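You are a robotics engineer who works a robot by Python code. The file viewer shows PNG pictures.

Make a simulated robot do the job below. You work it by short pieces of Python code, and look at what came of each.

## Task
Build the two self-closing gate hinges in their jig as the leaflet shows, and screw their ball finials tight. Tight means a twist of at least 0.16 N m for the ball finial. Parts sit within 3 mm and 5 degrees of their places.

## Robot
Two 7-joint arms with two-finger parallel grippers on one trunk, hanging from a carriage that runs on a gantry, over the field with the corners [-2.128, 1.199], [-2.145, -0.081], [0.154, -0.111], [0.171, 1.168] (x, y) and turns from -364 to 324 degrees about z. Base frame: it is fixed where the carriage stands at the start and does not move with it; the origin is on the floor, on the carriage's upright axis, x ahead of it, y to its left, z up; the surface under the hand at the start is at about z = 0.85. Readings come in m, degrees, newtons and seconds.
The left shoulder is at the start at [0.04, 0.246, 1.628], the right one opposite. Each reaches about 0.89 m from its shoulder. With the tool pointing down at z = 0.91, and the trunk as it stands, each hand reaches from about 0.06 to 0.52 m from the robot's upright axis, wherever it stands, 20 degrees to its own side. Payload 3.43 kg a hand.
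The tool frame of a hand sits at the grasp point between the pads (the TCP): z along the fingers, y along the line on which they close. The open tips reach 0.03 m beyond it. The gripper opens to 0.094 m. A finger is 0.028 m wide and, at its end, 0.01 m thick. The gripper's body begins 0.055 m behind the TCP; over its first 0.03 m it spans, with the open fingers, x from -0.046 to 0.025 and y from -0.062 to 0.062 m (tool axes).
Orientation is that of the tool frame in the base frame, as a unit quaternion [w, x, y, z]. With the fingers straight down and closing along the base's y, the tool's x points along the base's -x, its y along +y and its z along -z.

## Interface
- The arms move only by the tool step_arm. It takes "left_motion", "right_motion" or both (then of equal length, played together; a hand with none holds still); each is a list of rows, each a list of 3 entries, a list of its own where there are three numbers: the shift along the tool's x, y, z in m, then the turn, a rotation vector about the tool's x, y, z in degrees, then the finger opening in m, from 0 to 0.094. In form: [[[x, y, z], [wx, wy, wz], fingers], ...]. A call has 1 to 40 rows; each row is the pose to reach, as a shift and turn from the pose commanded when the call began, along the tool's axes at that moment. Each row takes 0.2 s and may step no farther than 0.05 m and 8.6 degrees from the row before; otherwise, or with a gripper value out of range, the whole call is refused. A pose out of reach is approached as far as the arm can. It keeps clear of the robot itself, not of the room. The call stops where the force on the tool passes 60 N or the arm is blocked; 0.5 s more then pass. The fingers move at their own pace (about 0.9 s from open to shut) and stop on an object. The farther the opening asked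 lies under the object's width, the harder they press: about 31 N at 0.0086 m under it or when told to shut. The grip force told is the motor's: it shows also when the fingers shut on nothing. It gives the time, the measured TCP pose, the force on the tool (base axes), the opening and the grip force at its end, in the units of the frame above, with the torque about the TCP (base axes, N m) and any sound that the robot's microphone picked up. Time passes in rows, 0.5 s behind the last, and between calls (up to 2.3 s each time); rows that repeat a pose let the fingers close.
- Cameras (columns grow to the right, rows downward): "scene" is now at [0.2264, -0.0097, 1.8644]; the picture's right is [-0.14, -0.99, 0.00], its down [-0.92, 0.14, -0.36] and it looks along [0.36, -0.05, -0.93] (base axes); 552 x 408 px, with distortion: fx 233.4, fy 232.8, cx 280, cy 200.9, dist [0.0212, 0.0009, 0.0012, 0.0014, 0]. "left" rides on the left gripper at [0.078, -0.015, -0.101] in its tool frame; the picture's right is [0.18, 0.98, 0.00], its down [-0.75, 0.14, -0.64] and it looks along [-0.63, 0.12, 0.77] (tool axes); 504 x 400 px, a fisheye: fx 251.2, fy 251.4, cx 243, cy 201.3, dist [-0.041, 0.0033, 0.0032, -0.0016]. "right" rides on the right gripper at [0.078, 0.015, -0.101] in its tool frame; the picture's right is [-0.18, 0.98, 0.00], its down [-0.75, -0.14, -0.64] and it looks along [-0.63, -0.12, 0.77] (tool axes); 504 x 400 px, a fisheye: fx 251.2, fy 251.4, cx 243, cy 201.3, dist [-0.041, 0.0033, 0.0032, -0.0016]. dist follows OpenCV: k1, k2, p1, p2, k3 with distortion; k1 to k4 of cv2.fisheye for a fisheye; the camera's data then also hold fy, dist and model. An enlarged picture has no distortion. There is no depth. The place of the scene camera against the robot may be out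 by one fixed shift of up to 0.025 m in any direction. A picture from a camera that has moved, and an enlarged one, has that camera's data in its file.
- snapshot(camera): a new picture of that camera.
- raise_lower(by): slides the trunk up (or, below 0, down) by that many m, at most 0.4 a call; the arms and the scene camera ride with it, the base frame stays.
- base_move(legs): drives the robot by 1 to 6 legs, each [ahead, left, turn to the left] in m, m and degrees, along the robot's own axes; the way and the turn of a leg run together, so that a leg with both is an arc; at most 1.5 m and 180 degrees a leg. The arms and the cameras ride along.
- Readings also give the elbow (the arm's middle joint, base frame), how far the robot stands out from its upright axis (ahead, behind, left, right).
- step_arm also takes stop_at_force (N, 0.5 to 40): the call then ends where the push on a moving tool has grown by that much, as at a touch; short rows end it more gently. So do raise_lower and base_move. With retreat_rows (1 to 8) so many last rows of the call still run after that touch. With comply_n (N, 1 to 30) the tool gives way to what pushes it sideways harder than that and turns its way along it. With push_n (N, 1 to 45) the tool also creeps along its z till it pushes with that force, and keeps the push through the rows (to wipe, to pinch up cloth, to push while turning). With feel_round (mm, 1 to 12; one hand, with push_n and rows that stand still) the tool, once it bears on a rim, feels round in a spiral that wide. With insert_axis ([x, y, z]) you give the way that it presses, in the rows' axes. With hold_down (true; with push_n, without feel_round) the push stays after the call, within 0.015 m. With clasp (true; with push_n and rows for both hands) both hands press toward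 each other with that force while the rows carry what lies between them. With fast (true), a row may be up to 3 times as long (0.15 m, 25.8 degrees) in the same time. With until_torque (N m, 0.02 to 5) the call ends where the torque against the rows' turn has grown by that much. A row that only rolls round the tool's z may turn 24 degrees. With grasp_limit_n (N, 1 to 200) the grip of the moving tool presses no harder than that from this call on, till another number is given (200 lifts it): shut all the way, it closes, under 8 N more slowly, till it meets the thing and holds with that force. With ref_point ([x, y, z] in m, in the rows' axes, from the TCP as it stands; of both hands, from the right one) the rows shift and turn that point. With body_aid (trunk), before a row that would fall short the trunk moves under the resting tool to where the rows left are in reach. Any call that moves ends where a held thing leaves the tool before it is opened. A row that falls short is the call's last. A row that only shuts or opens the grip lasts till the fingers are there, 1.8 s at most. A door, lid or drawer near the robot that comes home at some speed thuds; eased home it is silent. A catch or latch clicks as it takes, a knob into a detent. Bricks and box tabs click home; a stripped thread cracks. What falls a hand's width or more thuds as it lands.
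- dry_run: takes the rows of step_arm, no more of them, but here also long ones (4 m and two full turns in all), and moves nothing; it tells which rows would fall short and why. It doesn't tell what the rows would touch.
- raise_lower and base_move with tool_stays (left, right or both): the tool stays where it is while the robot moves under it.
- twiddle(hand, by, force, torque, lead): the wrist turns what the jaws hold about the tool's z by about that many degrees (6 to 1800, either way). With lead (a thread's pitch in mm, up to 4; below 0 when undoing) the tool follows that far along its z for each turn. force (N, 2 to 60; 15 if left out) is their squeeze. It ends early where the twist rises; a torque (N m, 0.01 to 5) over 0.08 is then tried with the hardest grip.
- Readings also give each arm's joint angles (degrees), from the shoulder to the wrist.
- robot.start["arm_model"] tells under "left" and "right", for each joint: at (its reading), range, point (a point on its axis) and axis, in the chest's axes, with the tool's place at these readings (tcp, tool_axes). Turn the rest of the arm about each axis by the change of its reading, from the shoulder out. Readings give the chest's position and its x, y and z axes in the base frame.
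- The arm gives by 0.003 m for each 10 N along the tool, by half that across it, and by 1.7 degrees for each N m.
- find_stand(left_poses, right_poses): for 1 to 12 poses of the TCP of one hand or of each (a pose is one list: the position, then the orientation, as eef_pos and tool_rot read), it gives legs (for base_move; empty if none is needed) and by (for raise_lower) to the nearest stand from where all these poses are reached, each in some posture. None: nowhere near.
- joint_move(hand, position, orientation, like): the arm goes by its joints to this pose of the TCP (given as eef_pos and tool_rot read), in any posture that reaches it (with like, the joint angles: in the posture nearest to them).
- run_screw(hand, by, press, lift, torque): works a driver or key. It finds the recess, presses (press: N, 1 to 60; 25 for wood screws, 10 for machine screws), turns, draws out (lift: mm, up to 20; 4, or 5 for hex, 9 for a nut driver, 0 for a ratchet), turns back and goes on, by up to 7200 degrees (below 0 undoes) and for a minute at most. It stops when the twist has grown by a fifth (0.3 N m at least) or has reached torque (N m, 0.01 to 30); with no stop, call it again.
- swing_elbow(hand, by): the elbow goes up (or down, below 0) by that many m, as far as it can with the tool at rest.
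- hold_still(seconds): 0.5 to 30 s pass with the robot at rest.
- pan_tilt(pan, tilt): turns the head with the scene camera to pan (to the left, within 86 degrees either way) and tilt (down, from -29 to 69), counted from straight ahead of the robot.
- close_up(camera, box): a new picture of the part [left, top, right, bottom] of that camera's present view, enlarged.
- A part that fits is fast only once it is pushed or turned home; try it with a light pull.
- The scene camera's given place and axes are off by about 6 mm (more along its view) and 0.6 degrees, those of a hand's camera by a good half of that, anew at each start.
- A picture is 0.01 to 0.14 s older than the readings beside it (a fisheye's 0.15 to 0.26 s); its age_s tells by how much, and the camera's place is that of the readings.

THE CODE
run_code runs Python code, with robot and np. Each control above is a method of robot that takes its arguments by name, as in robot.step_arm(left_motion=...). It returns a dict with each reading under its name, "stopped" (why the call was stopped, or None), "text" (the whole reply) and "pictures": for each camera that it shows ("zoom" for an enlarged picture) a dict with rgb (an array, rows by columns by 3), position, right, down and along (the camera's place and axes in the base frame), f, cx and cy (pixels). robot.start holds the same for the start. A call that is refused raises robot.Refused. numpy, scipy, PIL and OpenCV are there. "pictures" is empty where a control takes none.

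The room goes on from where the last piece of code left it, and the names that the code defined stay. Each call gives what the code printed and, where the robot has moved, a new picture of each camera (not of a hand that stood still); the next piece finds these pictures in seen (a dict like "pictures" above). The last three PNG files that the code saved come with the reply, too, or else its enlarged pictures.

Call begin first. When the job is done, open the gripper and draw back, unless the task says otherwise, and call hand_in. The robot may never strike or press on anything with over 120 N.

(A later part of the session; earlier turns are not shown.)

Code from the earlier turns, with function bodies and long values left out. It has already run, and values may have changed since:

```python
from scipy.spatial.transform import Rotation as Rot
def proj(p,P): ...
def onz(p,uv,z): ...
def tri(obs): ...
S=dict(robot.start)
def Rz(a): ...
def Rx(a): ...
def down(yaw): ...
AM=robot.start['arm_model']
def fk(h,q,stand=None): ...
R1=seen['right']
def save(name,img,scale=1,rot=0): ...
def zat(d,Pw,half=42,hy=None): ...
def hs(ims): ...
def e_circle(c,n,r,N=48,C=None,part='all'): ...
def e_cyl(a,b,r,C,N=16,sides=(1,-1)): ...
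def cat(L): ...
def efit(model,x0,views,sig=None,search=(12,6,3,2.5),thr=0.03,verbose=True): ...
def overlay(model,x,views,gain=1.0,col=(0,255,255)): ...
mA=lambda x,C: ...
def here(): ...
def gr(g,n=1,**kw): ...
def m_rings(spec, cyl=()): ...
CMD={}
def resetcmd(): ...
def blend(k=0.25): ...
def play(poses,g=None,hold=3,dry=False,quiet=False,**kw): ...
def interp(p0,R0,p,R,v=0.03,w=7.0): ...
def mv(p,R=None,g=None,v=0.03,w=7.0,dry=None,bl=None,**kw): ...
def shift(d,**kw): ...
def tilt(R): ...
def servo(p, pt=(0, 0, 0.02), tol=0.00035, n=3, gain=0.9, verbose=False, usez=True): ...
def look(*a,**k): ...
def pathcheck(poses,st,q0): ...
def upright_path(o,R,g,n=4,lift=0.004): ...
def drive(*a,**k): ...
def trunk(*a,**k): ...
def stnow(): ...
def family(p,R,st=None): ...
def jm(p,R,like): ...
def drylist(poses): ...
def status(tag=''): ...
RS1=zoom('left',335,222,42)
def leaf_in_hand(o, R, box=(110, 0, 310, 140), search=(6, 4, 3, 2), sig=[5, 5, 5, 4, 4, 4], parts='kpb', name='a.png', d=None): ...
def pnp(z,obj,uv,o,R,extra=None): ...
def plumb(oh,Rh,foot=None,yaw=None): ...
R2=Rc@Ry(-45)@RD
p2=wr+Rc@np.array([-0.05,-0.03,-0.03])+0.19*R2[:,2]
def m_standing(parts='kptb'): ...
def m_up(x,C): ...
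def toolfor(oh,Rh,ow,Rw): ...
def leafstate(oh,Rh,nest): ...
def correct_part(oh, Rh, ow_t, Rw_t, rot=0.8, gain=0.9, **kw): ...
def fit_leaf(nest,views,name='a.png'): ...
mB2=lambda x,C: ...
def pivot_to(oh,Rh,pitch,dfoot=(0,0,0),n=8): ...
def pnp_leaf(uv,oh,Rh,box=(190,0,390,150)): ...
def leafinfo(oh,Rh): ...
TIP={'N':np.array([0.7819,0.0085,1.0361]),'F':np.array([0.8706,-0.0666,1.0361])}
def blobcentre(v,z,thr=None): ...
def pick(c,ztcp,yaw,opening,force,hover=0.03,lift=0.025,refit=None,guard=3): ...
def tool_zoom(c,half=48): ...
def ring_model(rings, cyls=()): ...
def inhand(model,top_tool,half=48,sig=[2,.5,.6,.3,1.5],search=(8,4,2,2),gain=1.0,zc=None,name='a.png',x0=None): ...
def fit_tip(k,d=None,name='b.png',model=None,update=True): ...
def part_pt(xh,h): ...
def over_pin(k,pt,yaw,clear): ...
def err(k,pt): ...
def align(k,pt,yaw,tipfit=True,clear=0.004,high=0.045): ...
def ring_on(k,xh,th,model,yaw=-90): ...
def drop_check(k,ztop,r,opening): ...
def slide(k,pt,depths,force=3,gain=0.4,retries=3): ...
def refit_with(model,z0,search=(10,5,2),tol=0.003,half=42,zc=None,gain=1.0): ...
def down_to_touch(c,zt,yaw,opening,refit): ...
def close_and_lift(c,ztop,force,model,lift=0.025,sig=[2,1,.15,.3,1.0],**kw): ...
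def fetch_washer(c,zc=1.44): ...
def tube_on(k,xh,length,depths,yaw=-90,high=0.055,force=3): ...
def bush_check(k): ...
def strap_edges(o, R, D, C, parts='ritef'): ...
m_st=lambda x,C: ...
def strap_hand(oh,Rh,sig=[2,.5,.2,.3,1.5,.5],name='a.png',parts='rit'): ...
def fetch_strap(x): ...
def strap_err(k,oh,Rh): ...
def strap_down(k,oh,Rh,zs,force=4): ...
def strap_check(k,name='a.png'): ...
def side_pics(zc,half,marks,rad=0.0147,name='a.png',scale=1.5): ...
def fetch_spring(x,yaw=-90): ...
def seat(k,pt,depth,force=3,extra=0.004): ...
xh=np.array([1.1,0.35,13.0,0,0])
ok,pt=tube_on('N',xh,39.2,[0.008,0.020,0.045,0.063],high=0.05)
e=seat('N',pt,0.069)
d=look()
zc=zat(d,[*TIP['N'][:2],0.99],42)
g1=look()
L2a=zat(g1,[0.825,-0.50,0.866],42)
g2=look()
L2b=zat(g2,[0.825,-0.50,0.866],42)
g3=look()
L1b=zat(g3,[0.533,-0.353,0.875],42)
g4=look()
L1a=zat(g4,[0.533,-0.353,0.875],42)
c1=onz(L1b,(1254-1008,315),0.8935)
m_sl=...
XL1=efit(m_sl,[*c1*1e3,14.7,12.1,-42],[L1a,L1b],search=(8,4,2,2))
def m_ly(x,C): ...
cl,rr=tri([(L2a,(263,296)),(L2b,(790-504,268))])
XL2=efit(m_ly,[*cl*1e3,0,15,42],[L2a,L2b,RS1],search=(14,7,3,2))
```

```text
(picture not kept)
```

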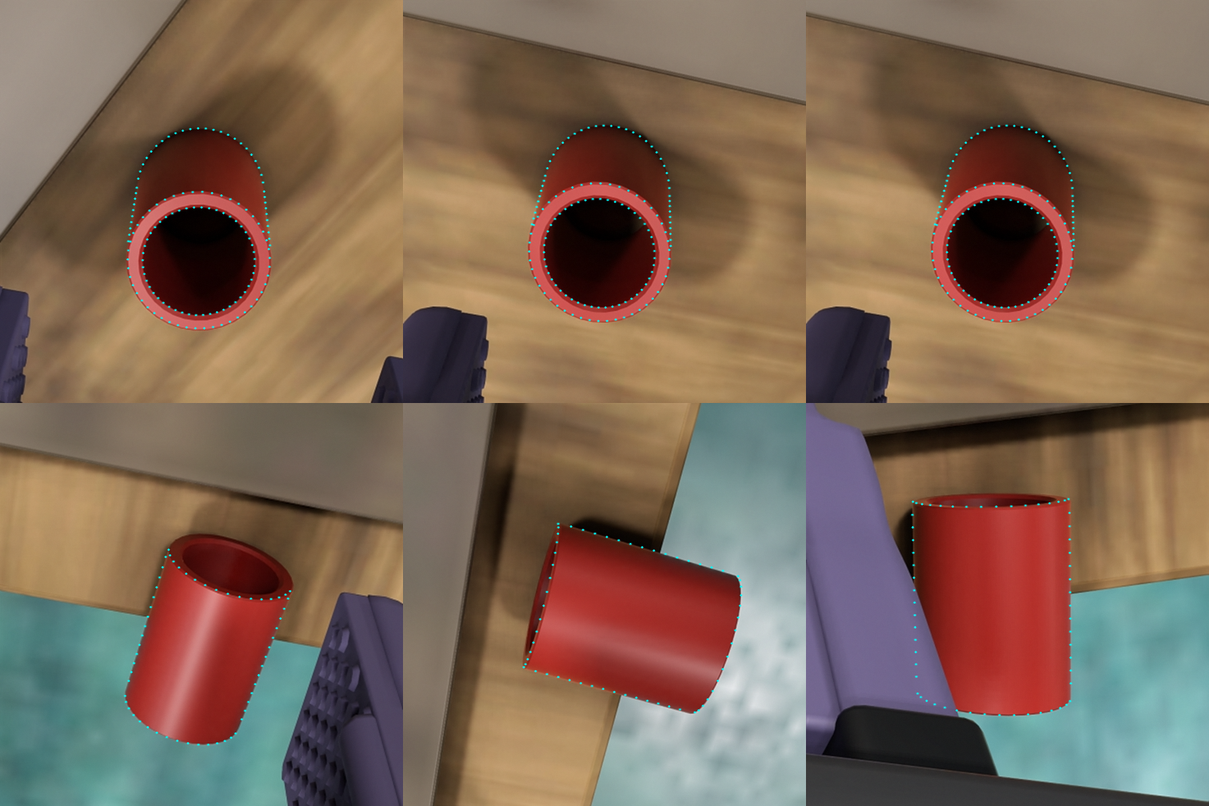

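```python
m_slf=m_rings([lambda x:(0,14.65,'all'),lambda x:(-40.5,14.86,'near')],[lambda x:(-39,-1,14.86)])
M_SLV=ring_model([(0,14.65,'near',0.7),(0,14.65,'far',0.6),(40.5,14.86,'near',0.8)])
def fetch_sleeve(c,zt,yaw):
    G=pick(c,zt+0.012,yaw,0.046,12,hover=0.045,refit=refit_with(m_slf,zt,search=(8,4,2),zc=zt-0.015,half=48))
    tt=G['R'].T@(np.array([*G['c'],zt])-G['p']); tt[1]=0.0003; print(tt*1e3,G['gap'])
    return inhand(M_SLV,tt,sig=[1,.2,.2,.3,1.5],zc=tt+[0,0,0.018],gain=1.3,search=(5,3,2),half=52)
xh=fetch_sleeve([0.5323,-0.3511],0.8923,120)
```

```text
fit [ 532.01 -350.95  892.31] sd [0.03 0.03 0.05] n 86 / 92 med px 0.38 inl 0.87
  err [-0.24 -0.61 -0.72] z [ 0.0005  0.0009 -1.    ] n 213
  err [-1.27 -0.24 -0.73] z [ 0.0009 -0.0005 -1.    ] n 135
  err [-0.41  0.36  0.4 ] z [ 0.0007 -0.0001 -1.    ] n 133
  err [-0.48  0.34  0.38] z [ 0.0008 -0.     -1.    ] n 132
grip F [0.4, -0.4, -0.2] T [-0.02, 0.04, -0.02] gap 0.0298 ff 10.1 p [0.5288, -0.3518, 0.9047] q [48, 72, -98, 111, -47, -27, -33] 
look n 120 med 0.10 corr [ 1.68  0.78 -0.21  0.   -0.02 -0.04] sig [0.05 0.05 0.04] p [ 0.5312 -0.3511  0.9049] z [-0.      0.0002 -1.    ] yaw 120.12
mv F [0.2, -0.3, -0.4] T [-0.02, -0.04, -0.01] gap 0.0298 ff 10.0 p [0.5294, -0.3527, 0.9295] q [49, 75, -96, 115, -51, -27, -31] 
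[ 0.2785  0.3    12.5535] 0.0298
fit [ 0.91  0.22 12.34 -0.09 -0.93] sd [0.05 0.03 0.09 0.06 0.04] n 67 / 67 med px 0.20 inl 0.99
at 936 s; pictures: scene, left, c.png, z.png, a.png
```

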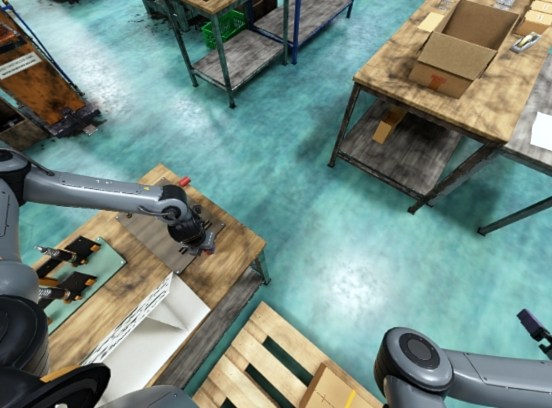

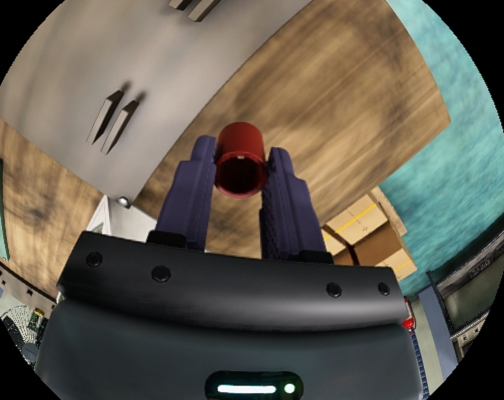

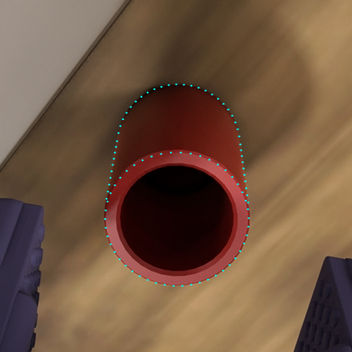

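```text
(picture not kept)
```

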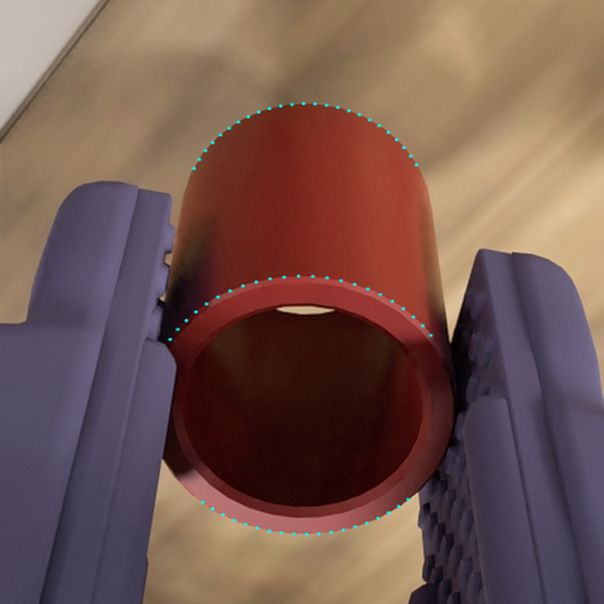

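```python
import inspect
status()
print(xh, TIP)
```

```text
F [0.2, -0.3, -0.4] T [-0.02, -0.04, -0.01] gap 0.0298 ff 10.0 p [0.5294, -0.3527, 0.9295] q [49, 75, -96, 115, -51, -27, -31] 
[ 0.9136  0.2218 12.3447 -0.0915 -0.9342] {'N': array([0.7819, 0.0085, 1.0361]), 'F': array([ 0.8707, -0.0667,  1.0361])}
at 936 s; pictures: none, as the robot has not moved
```

```python
mv([0.56,-0.352,0.99],down(120))
mv([0.70,-0.33,1.04],down(180))
mv([0.72,-0.25,1.10],down(-90))
status()
trunk(1.57); status()
print(CMD['p'])
```

```text
mv F [-0.6, 0.9, -0.2] T [-0.01, -0.04, -0.03] gap 0.0298 ff 10.2 p [0.5604, -0.3508, 0.9913] q [54, 84, -92, 122, -58, -22, -30] 
mv F [0.5, -0.5, -1.7] T [-0.01, -0.01, 0.01] gap 0.0298 ff 10.1 p [0.7005, -0.3301, 1.0395] q [55, 101, -87, 113, -58, -6, 8] 
mv F [-0.2, -0.2, -0.4] T [0.02, -0.03, 0.03] gap 0.0298 ff 9.4 p [0.7182, -0.2496, 1.0992] q [66, 118, -93, 122, -64, -3, 90] 
 F [-0.2, -0.2, -0.4] T [0.02, -0.03, 0.03] gap 0.0298 ff 9.4 p [0.7182, -0.2496, 1.0992] q [66, 118, -93, 122, -64, -3, 90] 
chest [0.1441, -0.0944, 1.571]
trunk F [-0.2, 0.2, -1.3] T [-0.01, -0.01, -0.03] gap 0.0298 ff 9.9 p [0.7189, -0.2493, 1.2281] q [66, 118, -93, 122, -64, -3, 90] 
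 F [-0.2, 0.2, -1.3] T [-0.01, -0.01, -0.03] gap 0.0298 ff 9.9 p [0.7189, -0.2493, 1.2281] q [66, 118, -93, 122, -64, -3, 90] 
[ 0.7197 -0.25    1.2281]
at 945 s; pictures: scene, right, left
```

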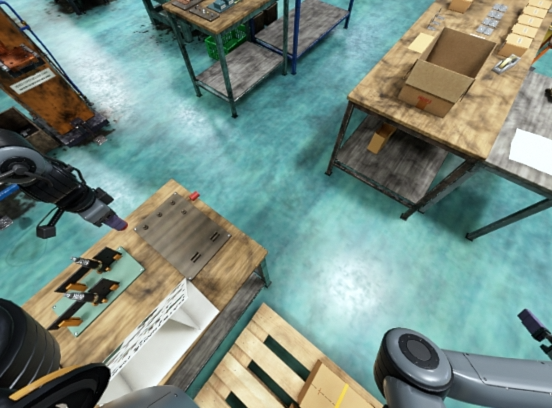

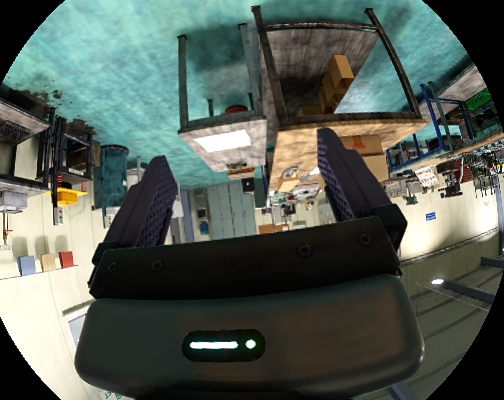

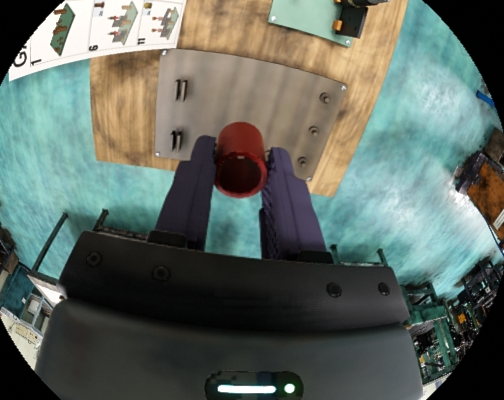

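```python
pt=part_pt(xh,41); print(pt)
mv([TIP['F'][0],TIP['F'][1]-0.03,1.17],down(-90))
mv(*over_pin('F',pt,-90,0.055))
e=align('F',pt,-90,high=0.055)
print(e)
d=look(verbose=True)
z=zat(d,TIP['F']+[0,0,0.0],60); save('a.png',z['rgb'] if isinstance(z,dict) else z,1.0)
```

```text
[0.0002 0.0003 0.0533]
mv F [-0.7, -0.4, -0.3] T [0.02, 0.04, -0.03] gap 0.0298 ff 10.3 p [0.8704, -0.0949, 1.17] q [63, 122, -113, 91, -44, 13, 60] 
mv F [0.0, -0.4, -0.7] T [0.0, 0.01, 0.0] gap 0.0298 ff 9.5 p [0.87, -0.0661, 1.1434] q [66, 121, -121, 89, -38, 13, 58] 
fit [ 870.71  -66.69 1036.09] sd [0.02 0.03 0.05] n 48 / 48 med px 0.32 inl 1.00
tip shift [-0.01 -0.02 -0.01]
  part-tip [-0.74  0.48 14.42] n 422
  part-tip [-0.73  0.11  9.31] n 410
  part-tip [-0.06 -0.25  4.82] n 400
[-0.0001 -0.0003  0.0048]
look n 397 med 0.09 corr [ 0.38 -0.01  0.53  0.07  0.07  0.05] sig [0.05 0.05 0.04] p [ 0.8703 -0.0672  1.0943] z [ 0.0012  0.0009 -1.    ] yaw -89.77
at 953 s; pictures: scene, left, b.png, z.png, a.png
```

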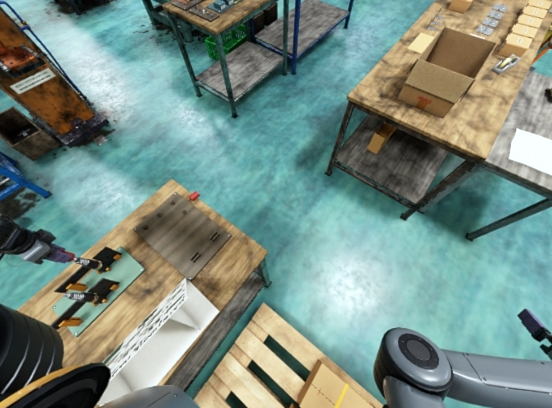

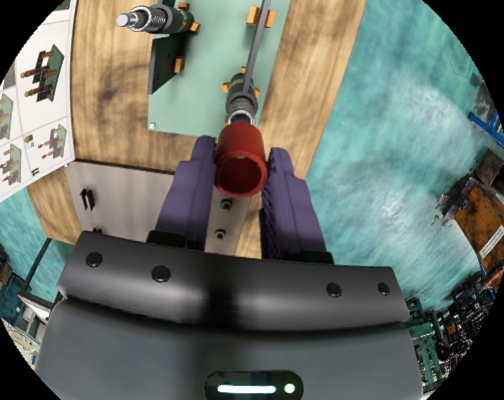

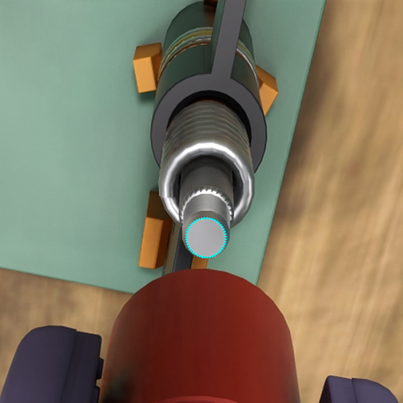

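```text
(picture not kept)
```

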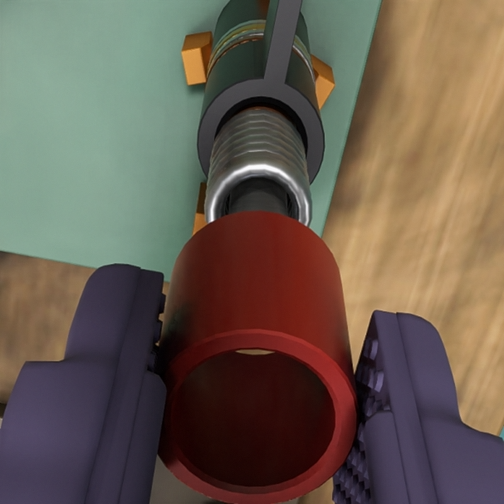

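```python
ok=slide('F',pt,[0.008,0.020,0.025,0.035,0.062]); print(ok)
d=look(); z=zat(d,TIP['F']+[0,0,-0.03],60); save('a.png',z['rgb'],1.0)
```

```text
part-tip [-0.05 -0.24  4.82] n 397
  part-tip [ 0.72 -0.39 -8.41] n 378
  part-tip [  0.59   0.04 -20.09] n 359
  part-tip [ -0.64   0.13 -24.53] n 352
  part-tip [ -0.41  -0.15 -34.79] n 334
  part-tip [ -0.12   0.05 -62.38] n 285
slid F [-1.2, -0.2, -0.7] T [-0.01, 0.02, 0.0] gap 0.0298 ff 10.0 p [0.871, -0.0658, 1.0274] q [52, 92, -148, 73, 6, 18, 89] 
True
look n 287 med 0.07 corr [-0.9  -0.49 -0.48  0.04  0.06  0.04] sig [0.08 0.06 0.05] p [ 0.8702 -0.0669  1.027 ] z [ 0.0019  0.0004 -1.    ] yaw -89.76
at 963 s; pictures: scene, left, z.png, a.png
```

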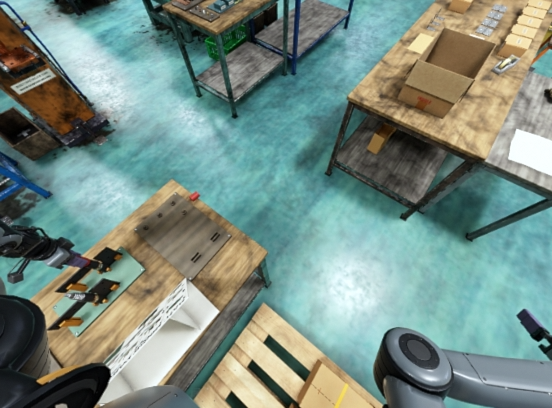

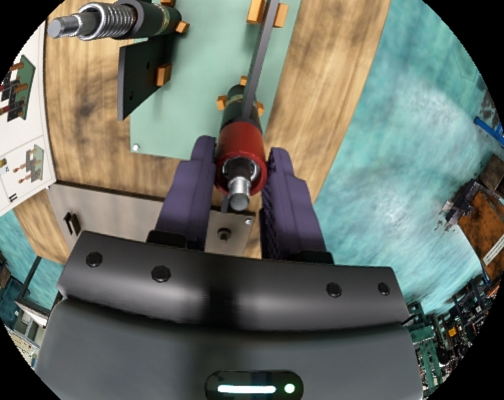

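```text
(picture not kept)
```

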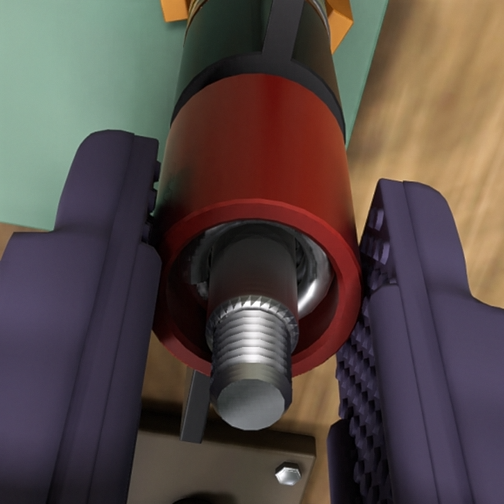

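```python
e=seat('F',pt,0.068); status()
d=look(); z=zat(d,TIP['F']+[0,0,-0.035],60); save('a.png',z['rgb'],1.0)
```

```text
part-tip [ -0.1    0.06 -62.39] n 287
mv F [-0.2, -0.6, 0.1] T [-0.03, 0.01, -0.01] gap 0.0298 ff 9.7 p [0.8713, -0.0654, 1.0216] q [49, 90, -148, 72, 9, 18, 91] STOP stopped in row 5 (left hand): the force on the tool changed by as much as was asked; the comman
  part-tip [  1.21   0.99 -66.99] n 280
seat z 0.9691125351907334
 F [-0.2, -0.6, 0.1] T [-0.03, 0.01, -0.01] gap 0.0298 ff 9.7 p [0.8713, -0.0654, 1.0216] q [49, 90, -148, 72, 9, 18, 91] STOP stopped in row 5 (left hand): the force on the tool changed by as much as was asked; the comman
look n 281 med 0.07 corr [-0.71  0.13  0.72 -0.03  0.01  0.06] sig [0.08 0.06 0.05] p [ 0.8716 -0.066   1.0224] z [ 0.0014  0.0005 -1.    ] yaw -89.77
at 965 s; pictures: scene, left, z.png, a.png
```

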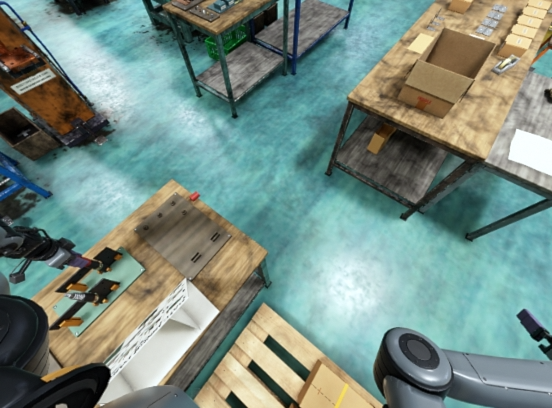

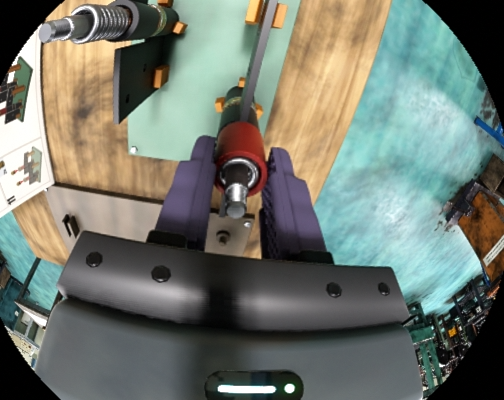

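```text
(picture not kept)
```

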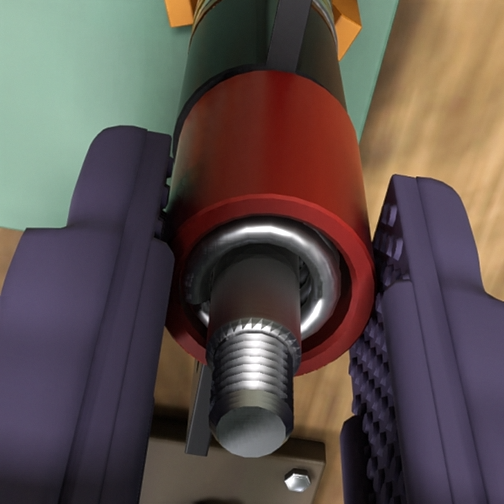

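```python
shift([-0.0008,-0.0007,0.0],quiet=True,hold=2); e=err('F',pt)
gr(0.044,n=3)
mv([*CMD['p'][:2],1.10],v=0.01); 
d=look(); z=zat(d,TIP['F']+[0,0,-0.035],60); save('a.png',z['rgb'],1.0)
```

```text
part-tip [  0.42   0.37 -66.89] n 282
grip F [0.1, -0.8, -0.9] T [0.0, -0.01, -0.01] gap 0.0445 ff 0.1 p [0.8701, -0.0675, 1.021] q [49, 90, -148, 72, 9, 17, 91] 
mv F [-0.5, 0.9, 0.1] T [0.01, 0.0, -0.02] gap 0.0445 ff 0.0 p [0.8712, -0.0655, 1.1012] q [39, 107, -122, 85, -9, 18, 77] 
look n 453 med 0.12 corr [-0.15 -0.62  0.2   0.04 -0.03  0.02] sig [0.04 0.04 0.03] p [ 0.8711 -0.0669  1.1011] z [ 0.0018  0.0018 -1.    ] yaw -89.77
at 970 s; pictures: scene, left, z.png, a.png
```

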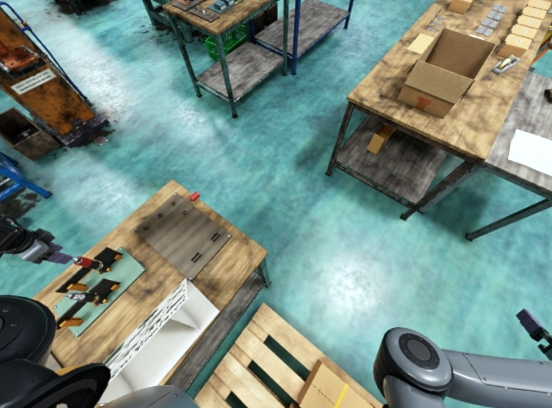

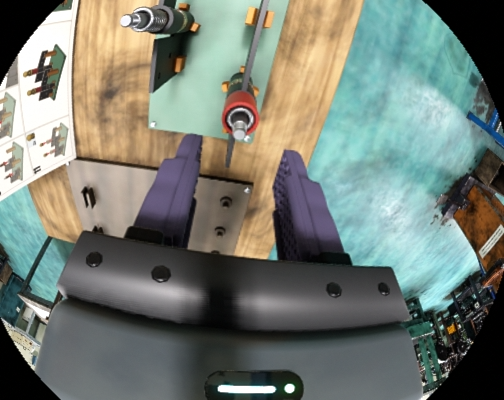

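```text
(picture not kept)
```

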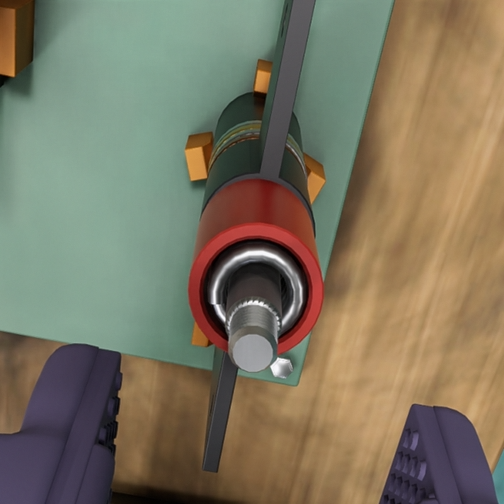

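```python
mv([0.85,-0.15,1.15],down(-90),g=0.05)
mv([0.825,-0.38,1.17],down(-90))
trunk(1.43); status()
print(XL2)
```

```text
mv F [0.1, -0.3, -0.3] T [0.01, 0.05, 0.0] gap 0.0505 ff 0.0 p [0.8495, -0.1483, 1.1512] q [37, 113, -101, 95, -27, 13, 77] 
mv F [0.6, -0.9, -0.7] T [-0.02, 0.01, -0.01] gap 0.0505 ff 0.0 p [0.8233, -0.38, 1.1714] q [42, 91, -69, 81, -63, 4, 80] 
chest [0.1435, -0.0947, 1.43]
trunk F [0.1, -0.1, -0.4] T [-0.01, -0.02, 0.01] gap 0.0505 ff 0.0 p [0.8254, -0.3797, 1.0271] q [36, 91, -64, 81, -63, 5, 80] 
 F [0.1, -0.1, -0.4] T [-0.01, -0.02, 0.01] gap 0.0505 ff 0.0 p [0.8254, -0.3797, 1.0271] q [36, 91, -64, 81, -63, 5, 80] 
[ 827.9026 -505.5891  865.9459   -4.1613   14.8581   41.0663]
at 976 s; pictures: scene, right, left
```

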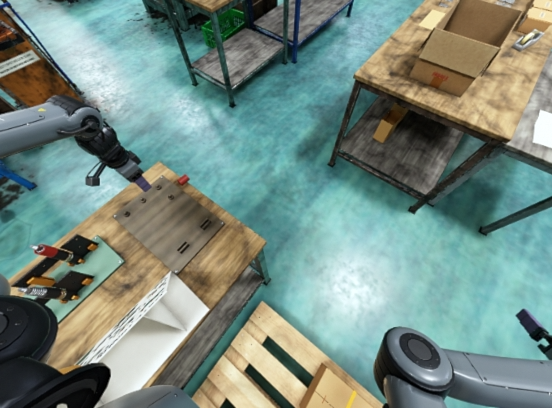

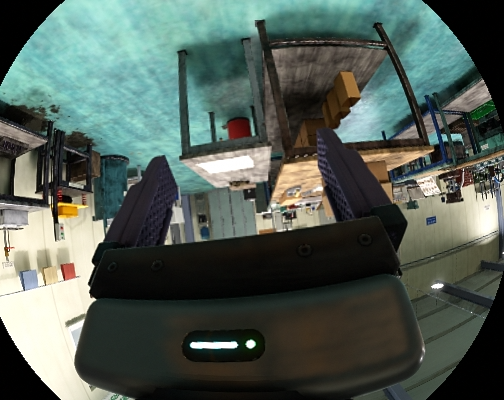

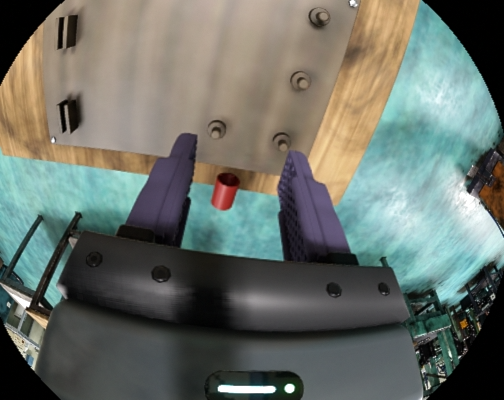

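```python
r=robot.close_up(camera='scene',box=[70,120,200,216]); z=r['pictures']['zoom']
from PIL import Image, ImageDraw
p,R=here()
im=Image.fromarray(z['rgb']).resize((z['rgb'].shape[1]*2,z['rgb'].shape[0]*2)); dr=ImageDraw.Draw(im)
cam=np.array([0.078,-0.015,-0.101])
for q,cn in [([0,0,0],'yellow'),(cam,'red'),(cam+[0.02,0,0],'cyan'),(cam+[0.04,0,0],'cyan'),(cam+[0,0,0.02],'lime'),(cam+[0,0,-0.02],'magenta'),([0,0,0.028],'yellow')]:
    u=proj(z,(p+R@np.array(q))[None])[0]*2; dr.ellipse([u[0]-3,u[1]-3,u[0]+3,u[1]+3],outline=cn)
im.save('a.png')
th=30
c2=XL2[:3]*1e-3
R1=Rz(XL2[3])@Rx(-th)@down(-90)
p1=c2-R1@np.array([0,0,0.021]); print(p1,R1)
family(p1,R1)
R2=Rz(-90)@Rx(90-th)@down(-90); print(R2)
p2=np.array([0.78,-0.35,0.863+0.0205])-R2@np.array([0,0,0.021]); print(p2); family(p2,R2)
for ps in (-120,-60):
    R2=Rz(ps)@Rx(90-th)@down(-90); print(ps); family(p2,R2)
print(AM['left']['range'])
```

```text
Traceback (most recent call last):
  File "code138", line 7, in <module>
    u=proj(z,(p+R@np.array(q))[None])[0]*2; dr.ellipse([u[0]-3,u[1]-3,u[0]+3,u[1]+3],outline=cn)
                                                        ~^^^
IndexError: invalid index to scalar variable.
at 976 s; pictures: 2507_zoom.png
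```

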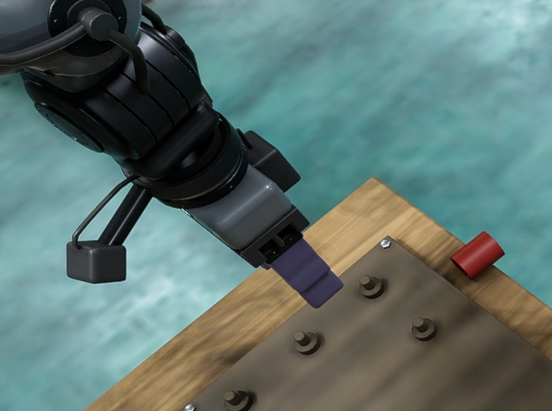

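```python
th=30
c2=XL2[:3]*1e-3
R1=Rz(XL2[3])@Rx(-th)@down(-90)
p1=c2-R1@np.array([0,0,0.021]); print(p1,R1)
family(p1,R1)
R2=Rz(-90)@Rx(90-th)@down(-90); print(R2)
p2=np.array([0.78,-0.35,0.863+0.0205])-R2@np.array([0,0,0.021]); print(p2); family(p2,R2)
for ps in (-120,-60):
    R2=Rz(ps)@Rx(90-th)@down(-90); print(ps); family(p2,R2)
print(AM['left']['range'])
```

```text
[ 0.8287 -0.4951  0.8841] [[ 0.0628  0.9974 -0.0363]
 [ 0.8637 -0.0726 -0.4987]
 [-0.5    -0.     -0.866 ]]
   [  68   65 -147   55   17   17  111] [ 0.69 -0.25  1.35]
   [ 28  71 -71  55 -16  17  74] [ 0.7  -0.19  1.31]
   [  7  61 -22  50 -39   7  47] [ 0.68 -0.17  1.26]
   [  6  47  14  44 -54 -14  19] [ 0.65 -0.17  1.21]
[[ 0.5    0.     0.866]
 [ 0.    -1.     0.   ]
 [ 0.866  0.    -0.5  ]]
[ 0.7618 -0.35    0.894 ]
   [  67   44 -147   82  -71  -47   68] [ 0.62 -0.35  1.31]
   [ 11  64 -58  86 -50 -83   8] [ 0.68 -0.17  1.26]
-120
   [  34   71 -118   92   46  -67  -62] [ 0.7  -0.18  1.31]
   [-20  63 -47  91  54 -54 -94] [ 0.68 -0.08  1.26]
   [ -34   45  -16   92   49  -41 -115] [ 0.62 -0.01  1.21]
-60
   [  67   36 -147   64  -75  -13   75] [ 0.58 -0.37  1.3 ]
   [  58   43 -124   60  -84  -28   67] [ 0.61 -0.34  1.28]
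   [  -2   47  -33   76   29 -102  -68] [ 0.63 -0.14  1.19]
[[-66.0, 170.0], [-23.0, 147.0], [-147.0, 147.0], [2.0, 144.0], [-84.0, 84.0], [-115.0, 115.0], [-172.0, 172.0]]
at 976 s; pictures: none, as the robot has not moved
```

```python
mv(p1+[0,0,0.10],R1,g=0.048)
mv(p1+[0,0,0.05],R1,bl=True,v=0.015)
d=look(); z=zat(d,c2,45)
x=efit(m_ly,XL2,[z],sig=[3,3,1.0,3,0.02,0.02],search=(12,6,3,2)); save('a.png',overlay(m_ly,x,[z]),1.2)
```

```text
mv F [-0.7, -0.2, 0.5] T [0.03, 0.01, 0.01] gap 0.0482 ff 0.0 p [0.8284, -0.4953, 0.9829] q [30, 85, -68, 74, -23, 14, 78] 
mv F [0.4, -0.1, -0.2] T [0.05, -0.03, 0.02] gap 0.0482 ff 0.1 p [0.8273, -0.4963, 0.9354] q [28, 78, -68, 66, -20, 14, 76] 
look n 9 med 0.08 corr [-0.14  0.25 -0.01 -0.02  0.    0.04] sig [0.3  0.21 0.3 ] p [ 0.8281 -0.496   0.9347] z [-0.0395 -0.4976 -0.8665] yaw -94.38
fit [ 828.05 -505.51  866.03   -4.47   14.87   41.06] sd [0.01 0.14 0.13 0.07 0.02 0.02] n 58 / 60 med px 0.15 inl 0.91
at 979 s; pictures: scene, left, z.png, a.png
```

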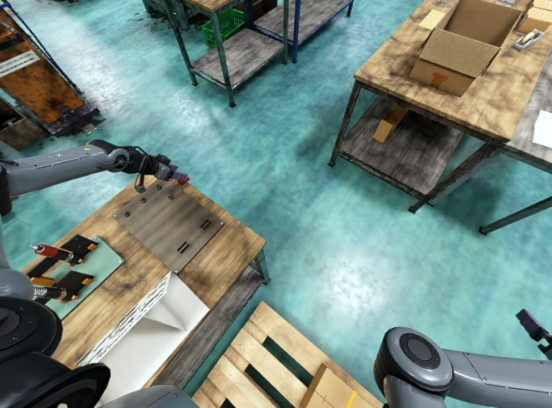

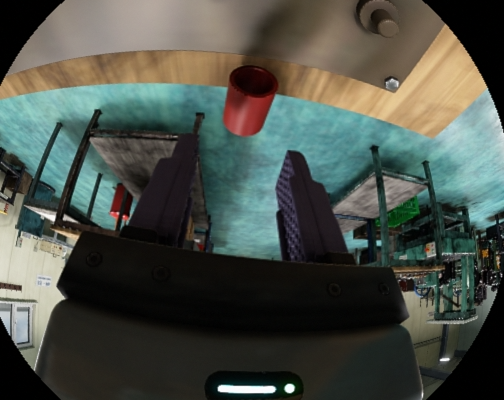

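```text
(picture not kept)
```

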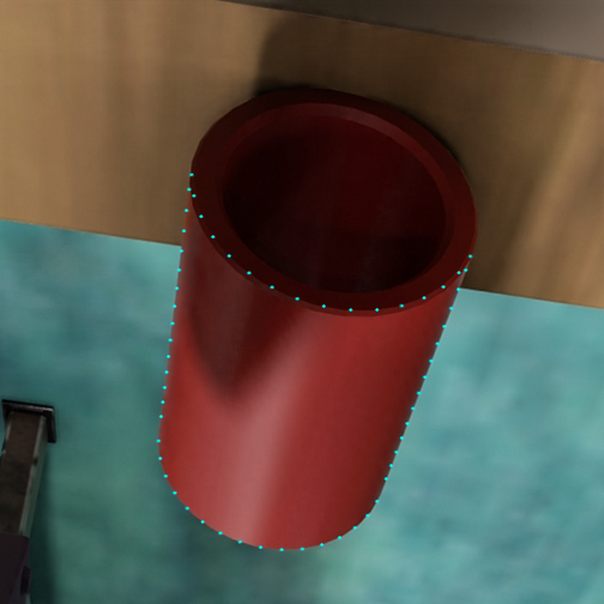

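```python
XL2=x.copy(); c2=XL2[:3]*1e-3
ZS=np.array([0,0.0003,0.0205])
def lyerr():
    global XL2
    d=look(verbose=False); z=zat(d,c2,45)
    x=efit(m_ly,XL2,[z],sig=[3,3,1.5,1,0.02,0.02],search=(10,5,3,2)); save('a.png',overlay(m_ly,x,[z]),1.0)
    e=x[:3]*1e-3-(d['p']+d['R']@ZS); print('need',(e*1e3).round(2),'tool',(d['R'].T@e*1e3).round(2),'n',d['n']); return e
e=lyerr()
shift(e+[0,0,0.022],v=0.005,stop_at_force=3); assert not S['stopped']
e=lyerr()
shift(e*[0.8,0.8,1]+[0,0,0.006],v=0.003,stop_at_force=3); assert not S['stopped']
e=lyerr()
```

```text
fit [ 828.03 -505.54  866.01   -4.47   14.88   41.06] sd [0.01 0.14 0.13 0.07 0.02 0.02] n 58 / 60 med px 0.12 inl 0.91
need [  0.46   0.71 -50.99] tool [26.09  0.47 43.81] n 9
mv F [-0.6, 0.6, -0.1] T [0.01, 0.02, -0.02] gap 0.0482 ff 0.1 p [0.8274, -0.4943, 0.9052] q [27, 74, -69, 60, -18, 15, 74] 
fit [ 827.96 -505.13  866.12   -4.49   14.86   41.07] sd [0.01 0.15 0.1  0.05 0.02 0.02] n 60 / 60 med px 0.12 inl 0.90
need [  0.36  -0.84 -22.05] tool [10.31  0.41 19.51] n 8
mv F [0.1, -0.1, 0.5] T [0.03, 0.04, -0.01] gap 0.0482 ff 0.0 p [0.8272, -0.4954, 0.888] q [26, 71, -69, 57, -18, 16, 74] 
fit [ 828.51 -506.8   865.65   -4.39   14.89   41.06] sd [0.01 0.17 0.1  0.04 0.02 0.02] n 59 / 60 med px 0.21 inl 0.81
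need [ 1.08 -1.61 -5.63] tool [1.5  1.2  5.64] n 6
at 983 s; pictures: scene, left, z.png, a.png
```

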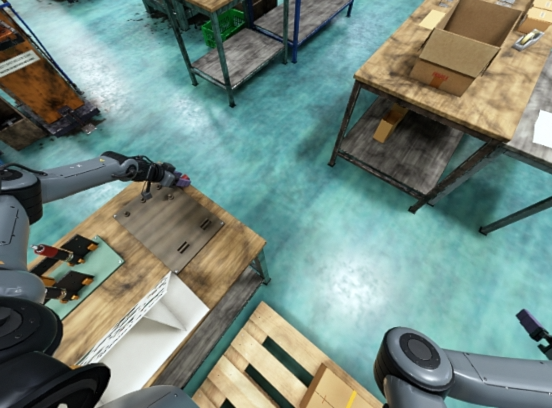

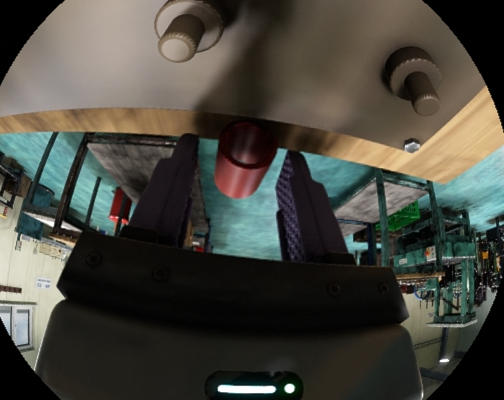

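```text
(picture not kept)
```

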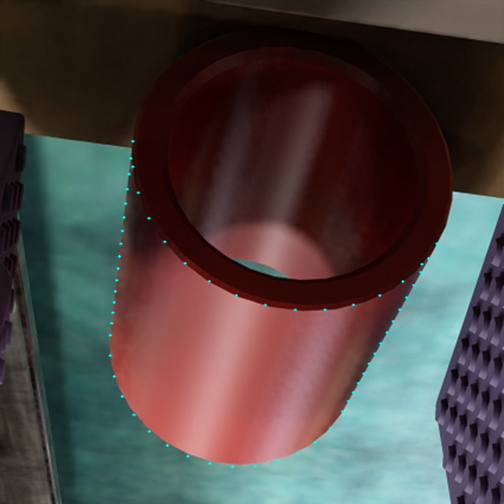

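```python
shift([0.0008,-0.0005,-0.0055],v=0.0015,stop_at_force=2.5)
e=lyerr()
```

```text
mv F [-0.1, 0.5, 0.0] T [0.0, -0.01, -0.01] gap 0.0482 ff 0.1 p [0.8301, -0.4953, 0.8845] q [27, 70, -69, 55, -18, 17, 73] 
fit [ 828.67 -506.7   865.67   -4.42   14.89   41.06] sd [0.01 0.17 0.1  0.04 0.02 0.02] n 60 / 60 med px 0.22 inl 0.82
need [-0.68 -1.28 -0.68] tool [-0.81 -0.58  1.26] n 6
at 984 s; pictures: scene, left, z.png, a.png
```

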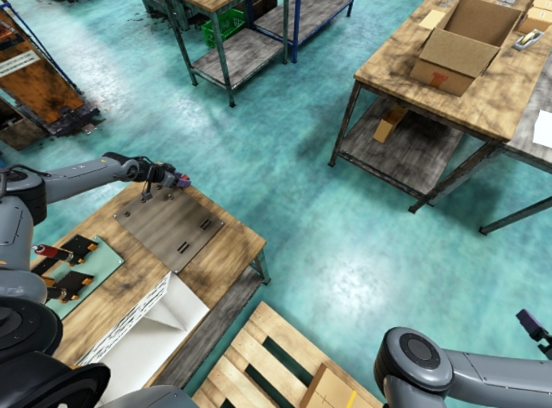

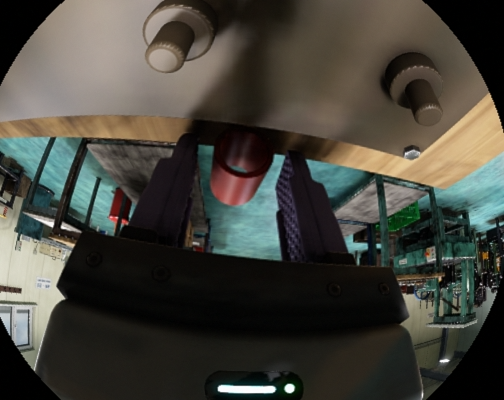

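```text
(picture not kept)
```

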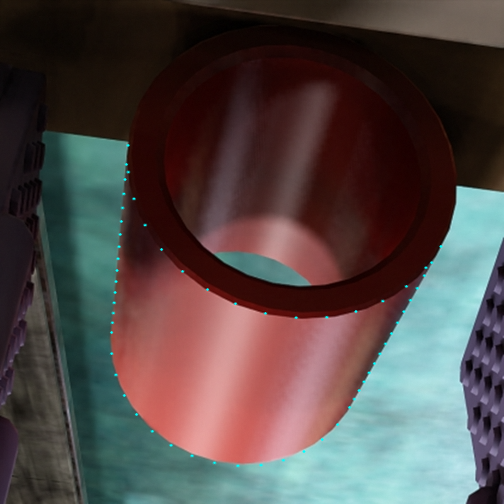

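```python
shift([-0.0004,-0.0003,-0.001],v=0.001,stop_at_force=2.5)
e=lyerr()
gr(0.036,n=2)
gr(0.0,grasp_limit_n=7,n=3)
e=lyerr()
gr(0.0,grasp_limit_n=15,n=3)
e=lyerr()
```

```text
mv F [0.3, 0.7, 1.1] T [0.03, 0.0, -0.01] gap 0.0482 ff 0.0 p [0.8281, -0.4955, 0.8824] q [27, 70, -69, 55, -18, 17, 73] 
fit [ 828.37 -506.22  865.68   -4.5    14.89   41.06] sd [0.01 0.17 0.09 0.04 0.02 0.02] n 60 / 60 med px 0.20 inl 0.80
need [-0.47 -1.    0.55] tool [-1.17 -0.38  0.03] n 6
grip F [0.3, 0.6, 0.1] T [0.0, 0.0, -0.01] gap 0.0358 ff 0.0 p [0.8291, -0.4965, 0.8824] q [27, 70, -69, 55, -18, 17, 73] 
grip F [0.0, 0.1, 1.7] T [-0.03, -0.01, 0.01] gap 0.0288 ff 5.9 p [0.8293, -0.4964, 0.8824] q [27, 70, -69, 55, -18, 17, 73] 
fit [ 829.38 -506.78  865.48   -4.39   14.88   41.06] sd [0.02 0.21 0.1  0.05 0.02 0.02] n 45 / 60 med px 0.43 inl 0.71
need [-0.01 -0.75  0.45] tool [-0.88  0.05 -0.02] n 6
grip F [1.0, 0.0, -0.8] T [-0.01, 0.0, 0.03] gap 0.0288 ff 15.4 p [0.8293, -0.4964, 0.8824] q [27, 70, -69, 55, -18, 17, 73] 
fit [ 829.35 -506.72  865.5    -4.4    14.88   41.06] sd [0.02 0.21 0.11 0.06 0.02 0.02] n 44 / 60 med px 0.36 inl 0.75
need [-0.01 -0.71  0.47] tool [-0.85  0.05 -0.05] n 6
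at 989 s; pictures: scene, left, z.png, a.png
```

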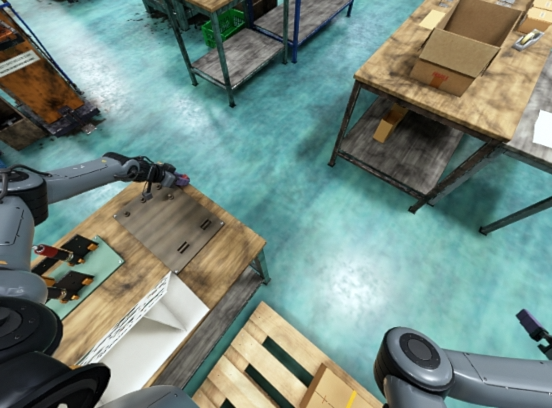

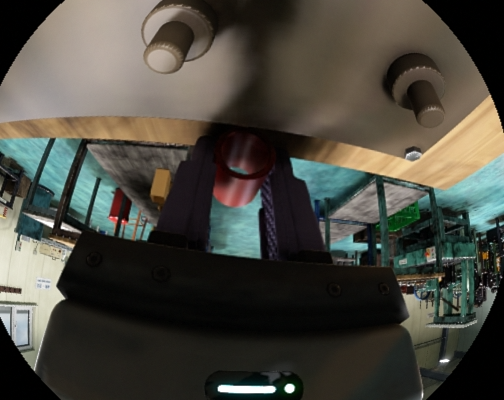

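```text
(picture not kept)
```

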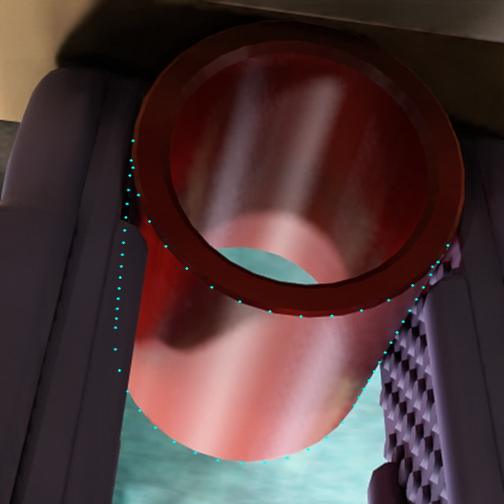

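```python
p,R=here(); CT=R.T@(XL2[:3]*1e-3-p); AT=R.T@(Rz(XL2[3])@np.array([0,1.,0])); print(CT,AT)
shift([0,0.002,0.006],v=0.002)
shift([0,0.02,0.03],v=0.006)
mv([0.82,-0.37,0.98],v=0.02)
z=tool_zoom(CT,45); save('a.png',z['rgb'],1.0)
```

```text
[-0.0002 -0.001   0.0194] [ 0.8664 -0.0001 -0.4993]
mv F [0.7, -0.9, -0.8] T [0.05, 0.04, 0.03] gap 0.0288 ff 15.0 p [0.8292, -0.4924, 0.8896] q [26, 71, -69, 57, -18, 16, 73] 
mv F [-0.6, 0.3, -0.5] T [0.01, 0.0, 0.02] gap 0.0288 ff 15.3 p [0.828, -0.473, 0.9191] q [23, 79, -68, 67, -16, 14, 77] 
mv F [-0.8, -0.4, -0.9] T [0.05, 0.02, 0.02] gap 0.0288 ff 14.6 p [0.8212, -0.3696, 0.9811] q [11, 99, -76, 89, 5, 13, 88] 
at 995 s; pictures: scene, left, a.png
```

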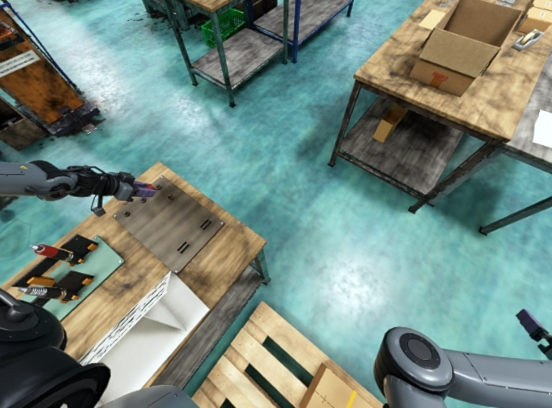

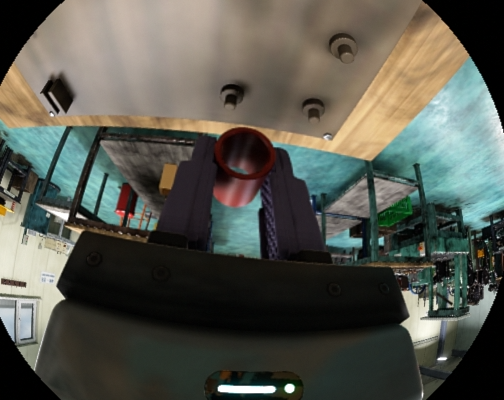

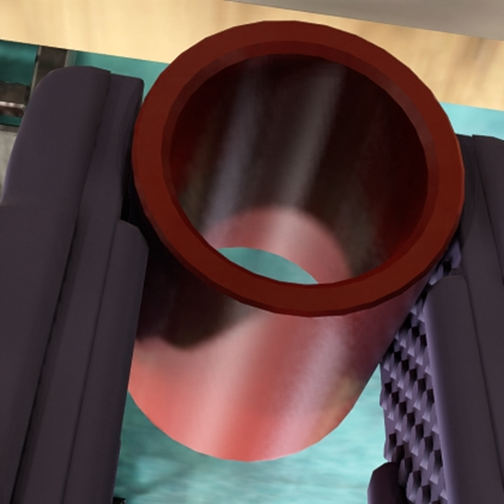

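```python
CT=np.array([-0.00085,0.00035,0.02045])
R2=Rz(-120)@Rx(60)@down(-90); print(R2@AT)
cs=np.array([0.81,-0.345])
mv([0.80,-0.345,1.0],down(-100))
mv([0.80,-0.345,1.0],down(-170))
mv([0.80,-0.345,1.0],down(150))
pp=np.array([*cs,0.863+0.0205+0.08])-R2@CT
print(robot.dry_run(left_motion=[[(CMD['R'].T@(p_-CMD['p'])).tolist(),Rot.from_matrix(CMD['R'].T@R_).as_rotvec(degrees=True).tolist(),0.0] for p_,R_ in interp(CMD['p'],CMD['R'],pp,R2,0.03,7)+[(pp-[0,0,0.04],R2),(pp-[0,0,0.082],R2)]])['text'])
```

```text
[ 0.0008 -0.0004  1.    ]
mv F [-0.1, -0.4, -0.6] T [-0.02, 0.02, 0.0] gap 0.0288 ff 15.1 p [0.799, -0.3458, 0.9997] q [17, 96, -56, 90, -51, 5, 77] 
mv F [0.0, -0.8, -1.1] T [0.01, 0.02, 0.01] gap 0.0288 ff 15.1 p [0.7999, -0.3445, 1.0001] q [12, 96, -52, 90, -50, 6, 7] 
mv F [0.0, -0.4, -1.0] T [0.01, -0.02, -0.01] gap 0.0288 ff 14.8 p [0.8004, -0.3444, 1.0004] q [9, 97, -50, 91, -49, 6, -32] 
every row is in reach
at 1001 s; pictures: scene, left
```

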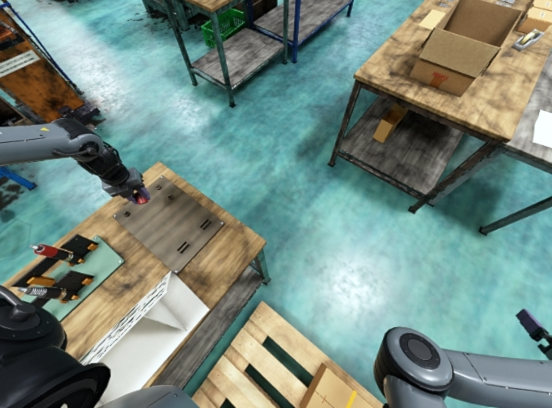

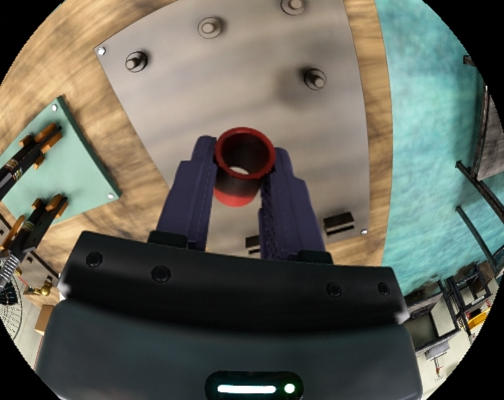

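```python
mv(pp+[0,0,0.04],R2,w=5)
st=stnow(); q=np.array(S['left_joints'] if 'left_joints' in S else [S[k] for k in S if 'joint' in k and 'left' in k][0])
print(fk('left',q,st)[2].round(3) if isinstance(fk('left',q,st)[2],np.ndarray) else np.array(fk('left',q,st)[2]).round(3))
d=look()
r=robot.close_up(camera='scene',box=[20,140,240,340]); save('a.png',r['pictures']['zoom']['rgb'],1.3)
```

```text
mv F [0.2, 1.0, -1.0] T [-0.02, 0.01, 0.01] gap 0.0288 ff 14.6 p [0.7949, -0.3347, 1.0145] q [-8, 93, -69, 112, 47, -64, -71] 
[[ 0.318 -0.129  1.43 ]
 [ 0.391 -0.127  1.43 ]
 [ 0.492 -0.125  1.435]
 [ 0.731 -0.126  1.416]
 [ 0.667 -0.188  1.146]
 [ 0.65  -0.255  1.109]
 [ 0.692 -0.278  1.082]]
look n 101 med 0.15 corr [ 0.54 -0.3   0.42 -0.01 -0.04 -0.  ] sig [0.19 0.16 0.19] p [ 0.7957 -0.3361  1.0154] z [ 0.7516 -0.4336 -0.4971] yaw 150.19
at 1005 s; pictures: scene, left, z.png, a.png
```

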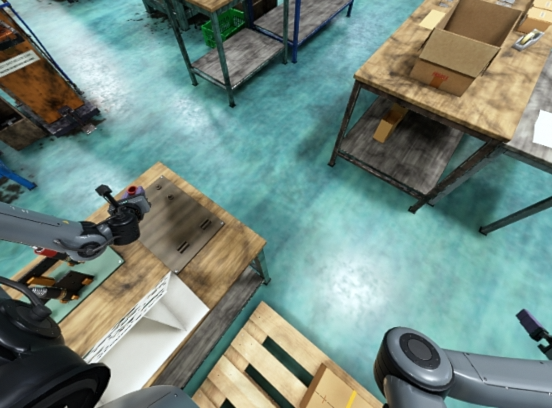

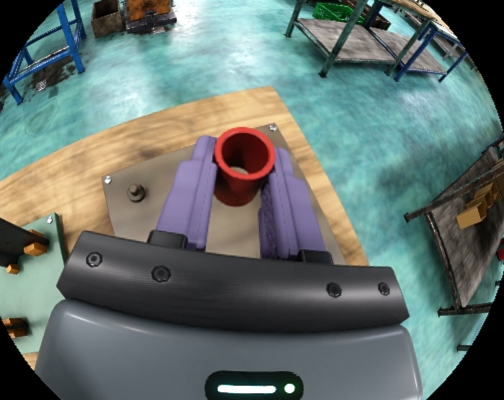

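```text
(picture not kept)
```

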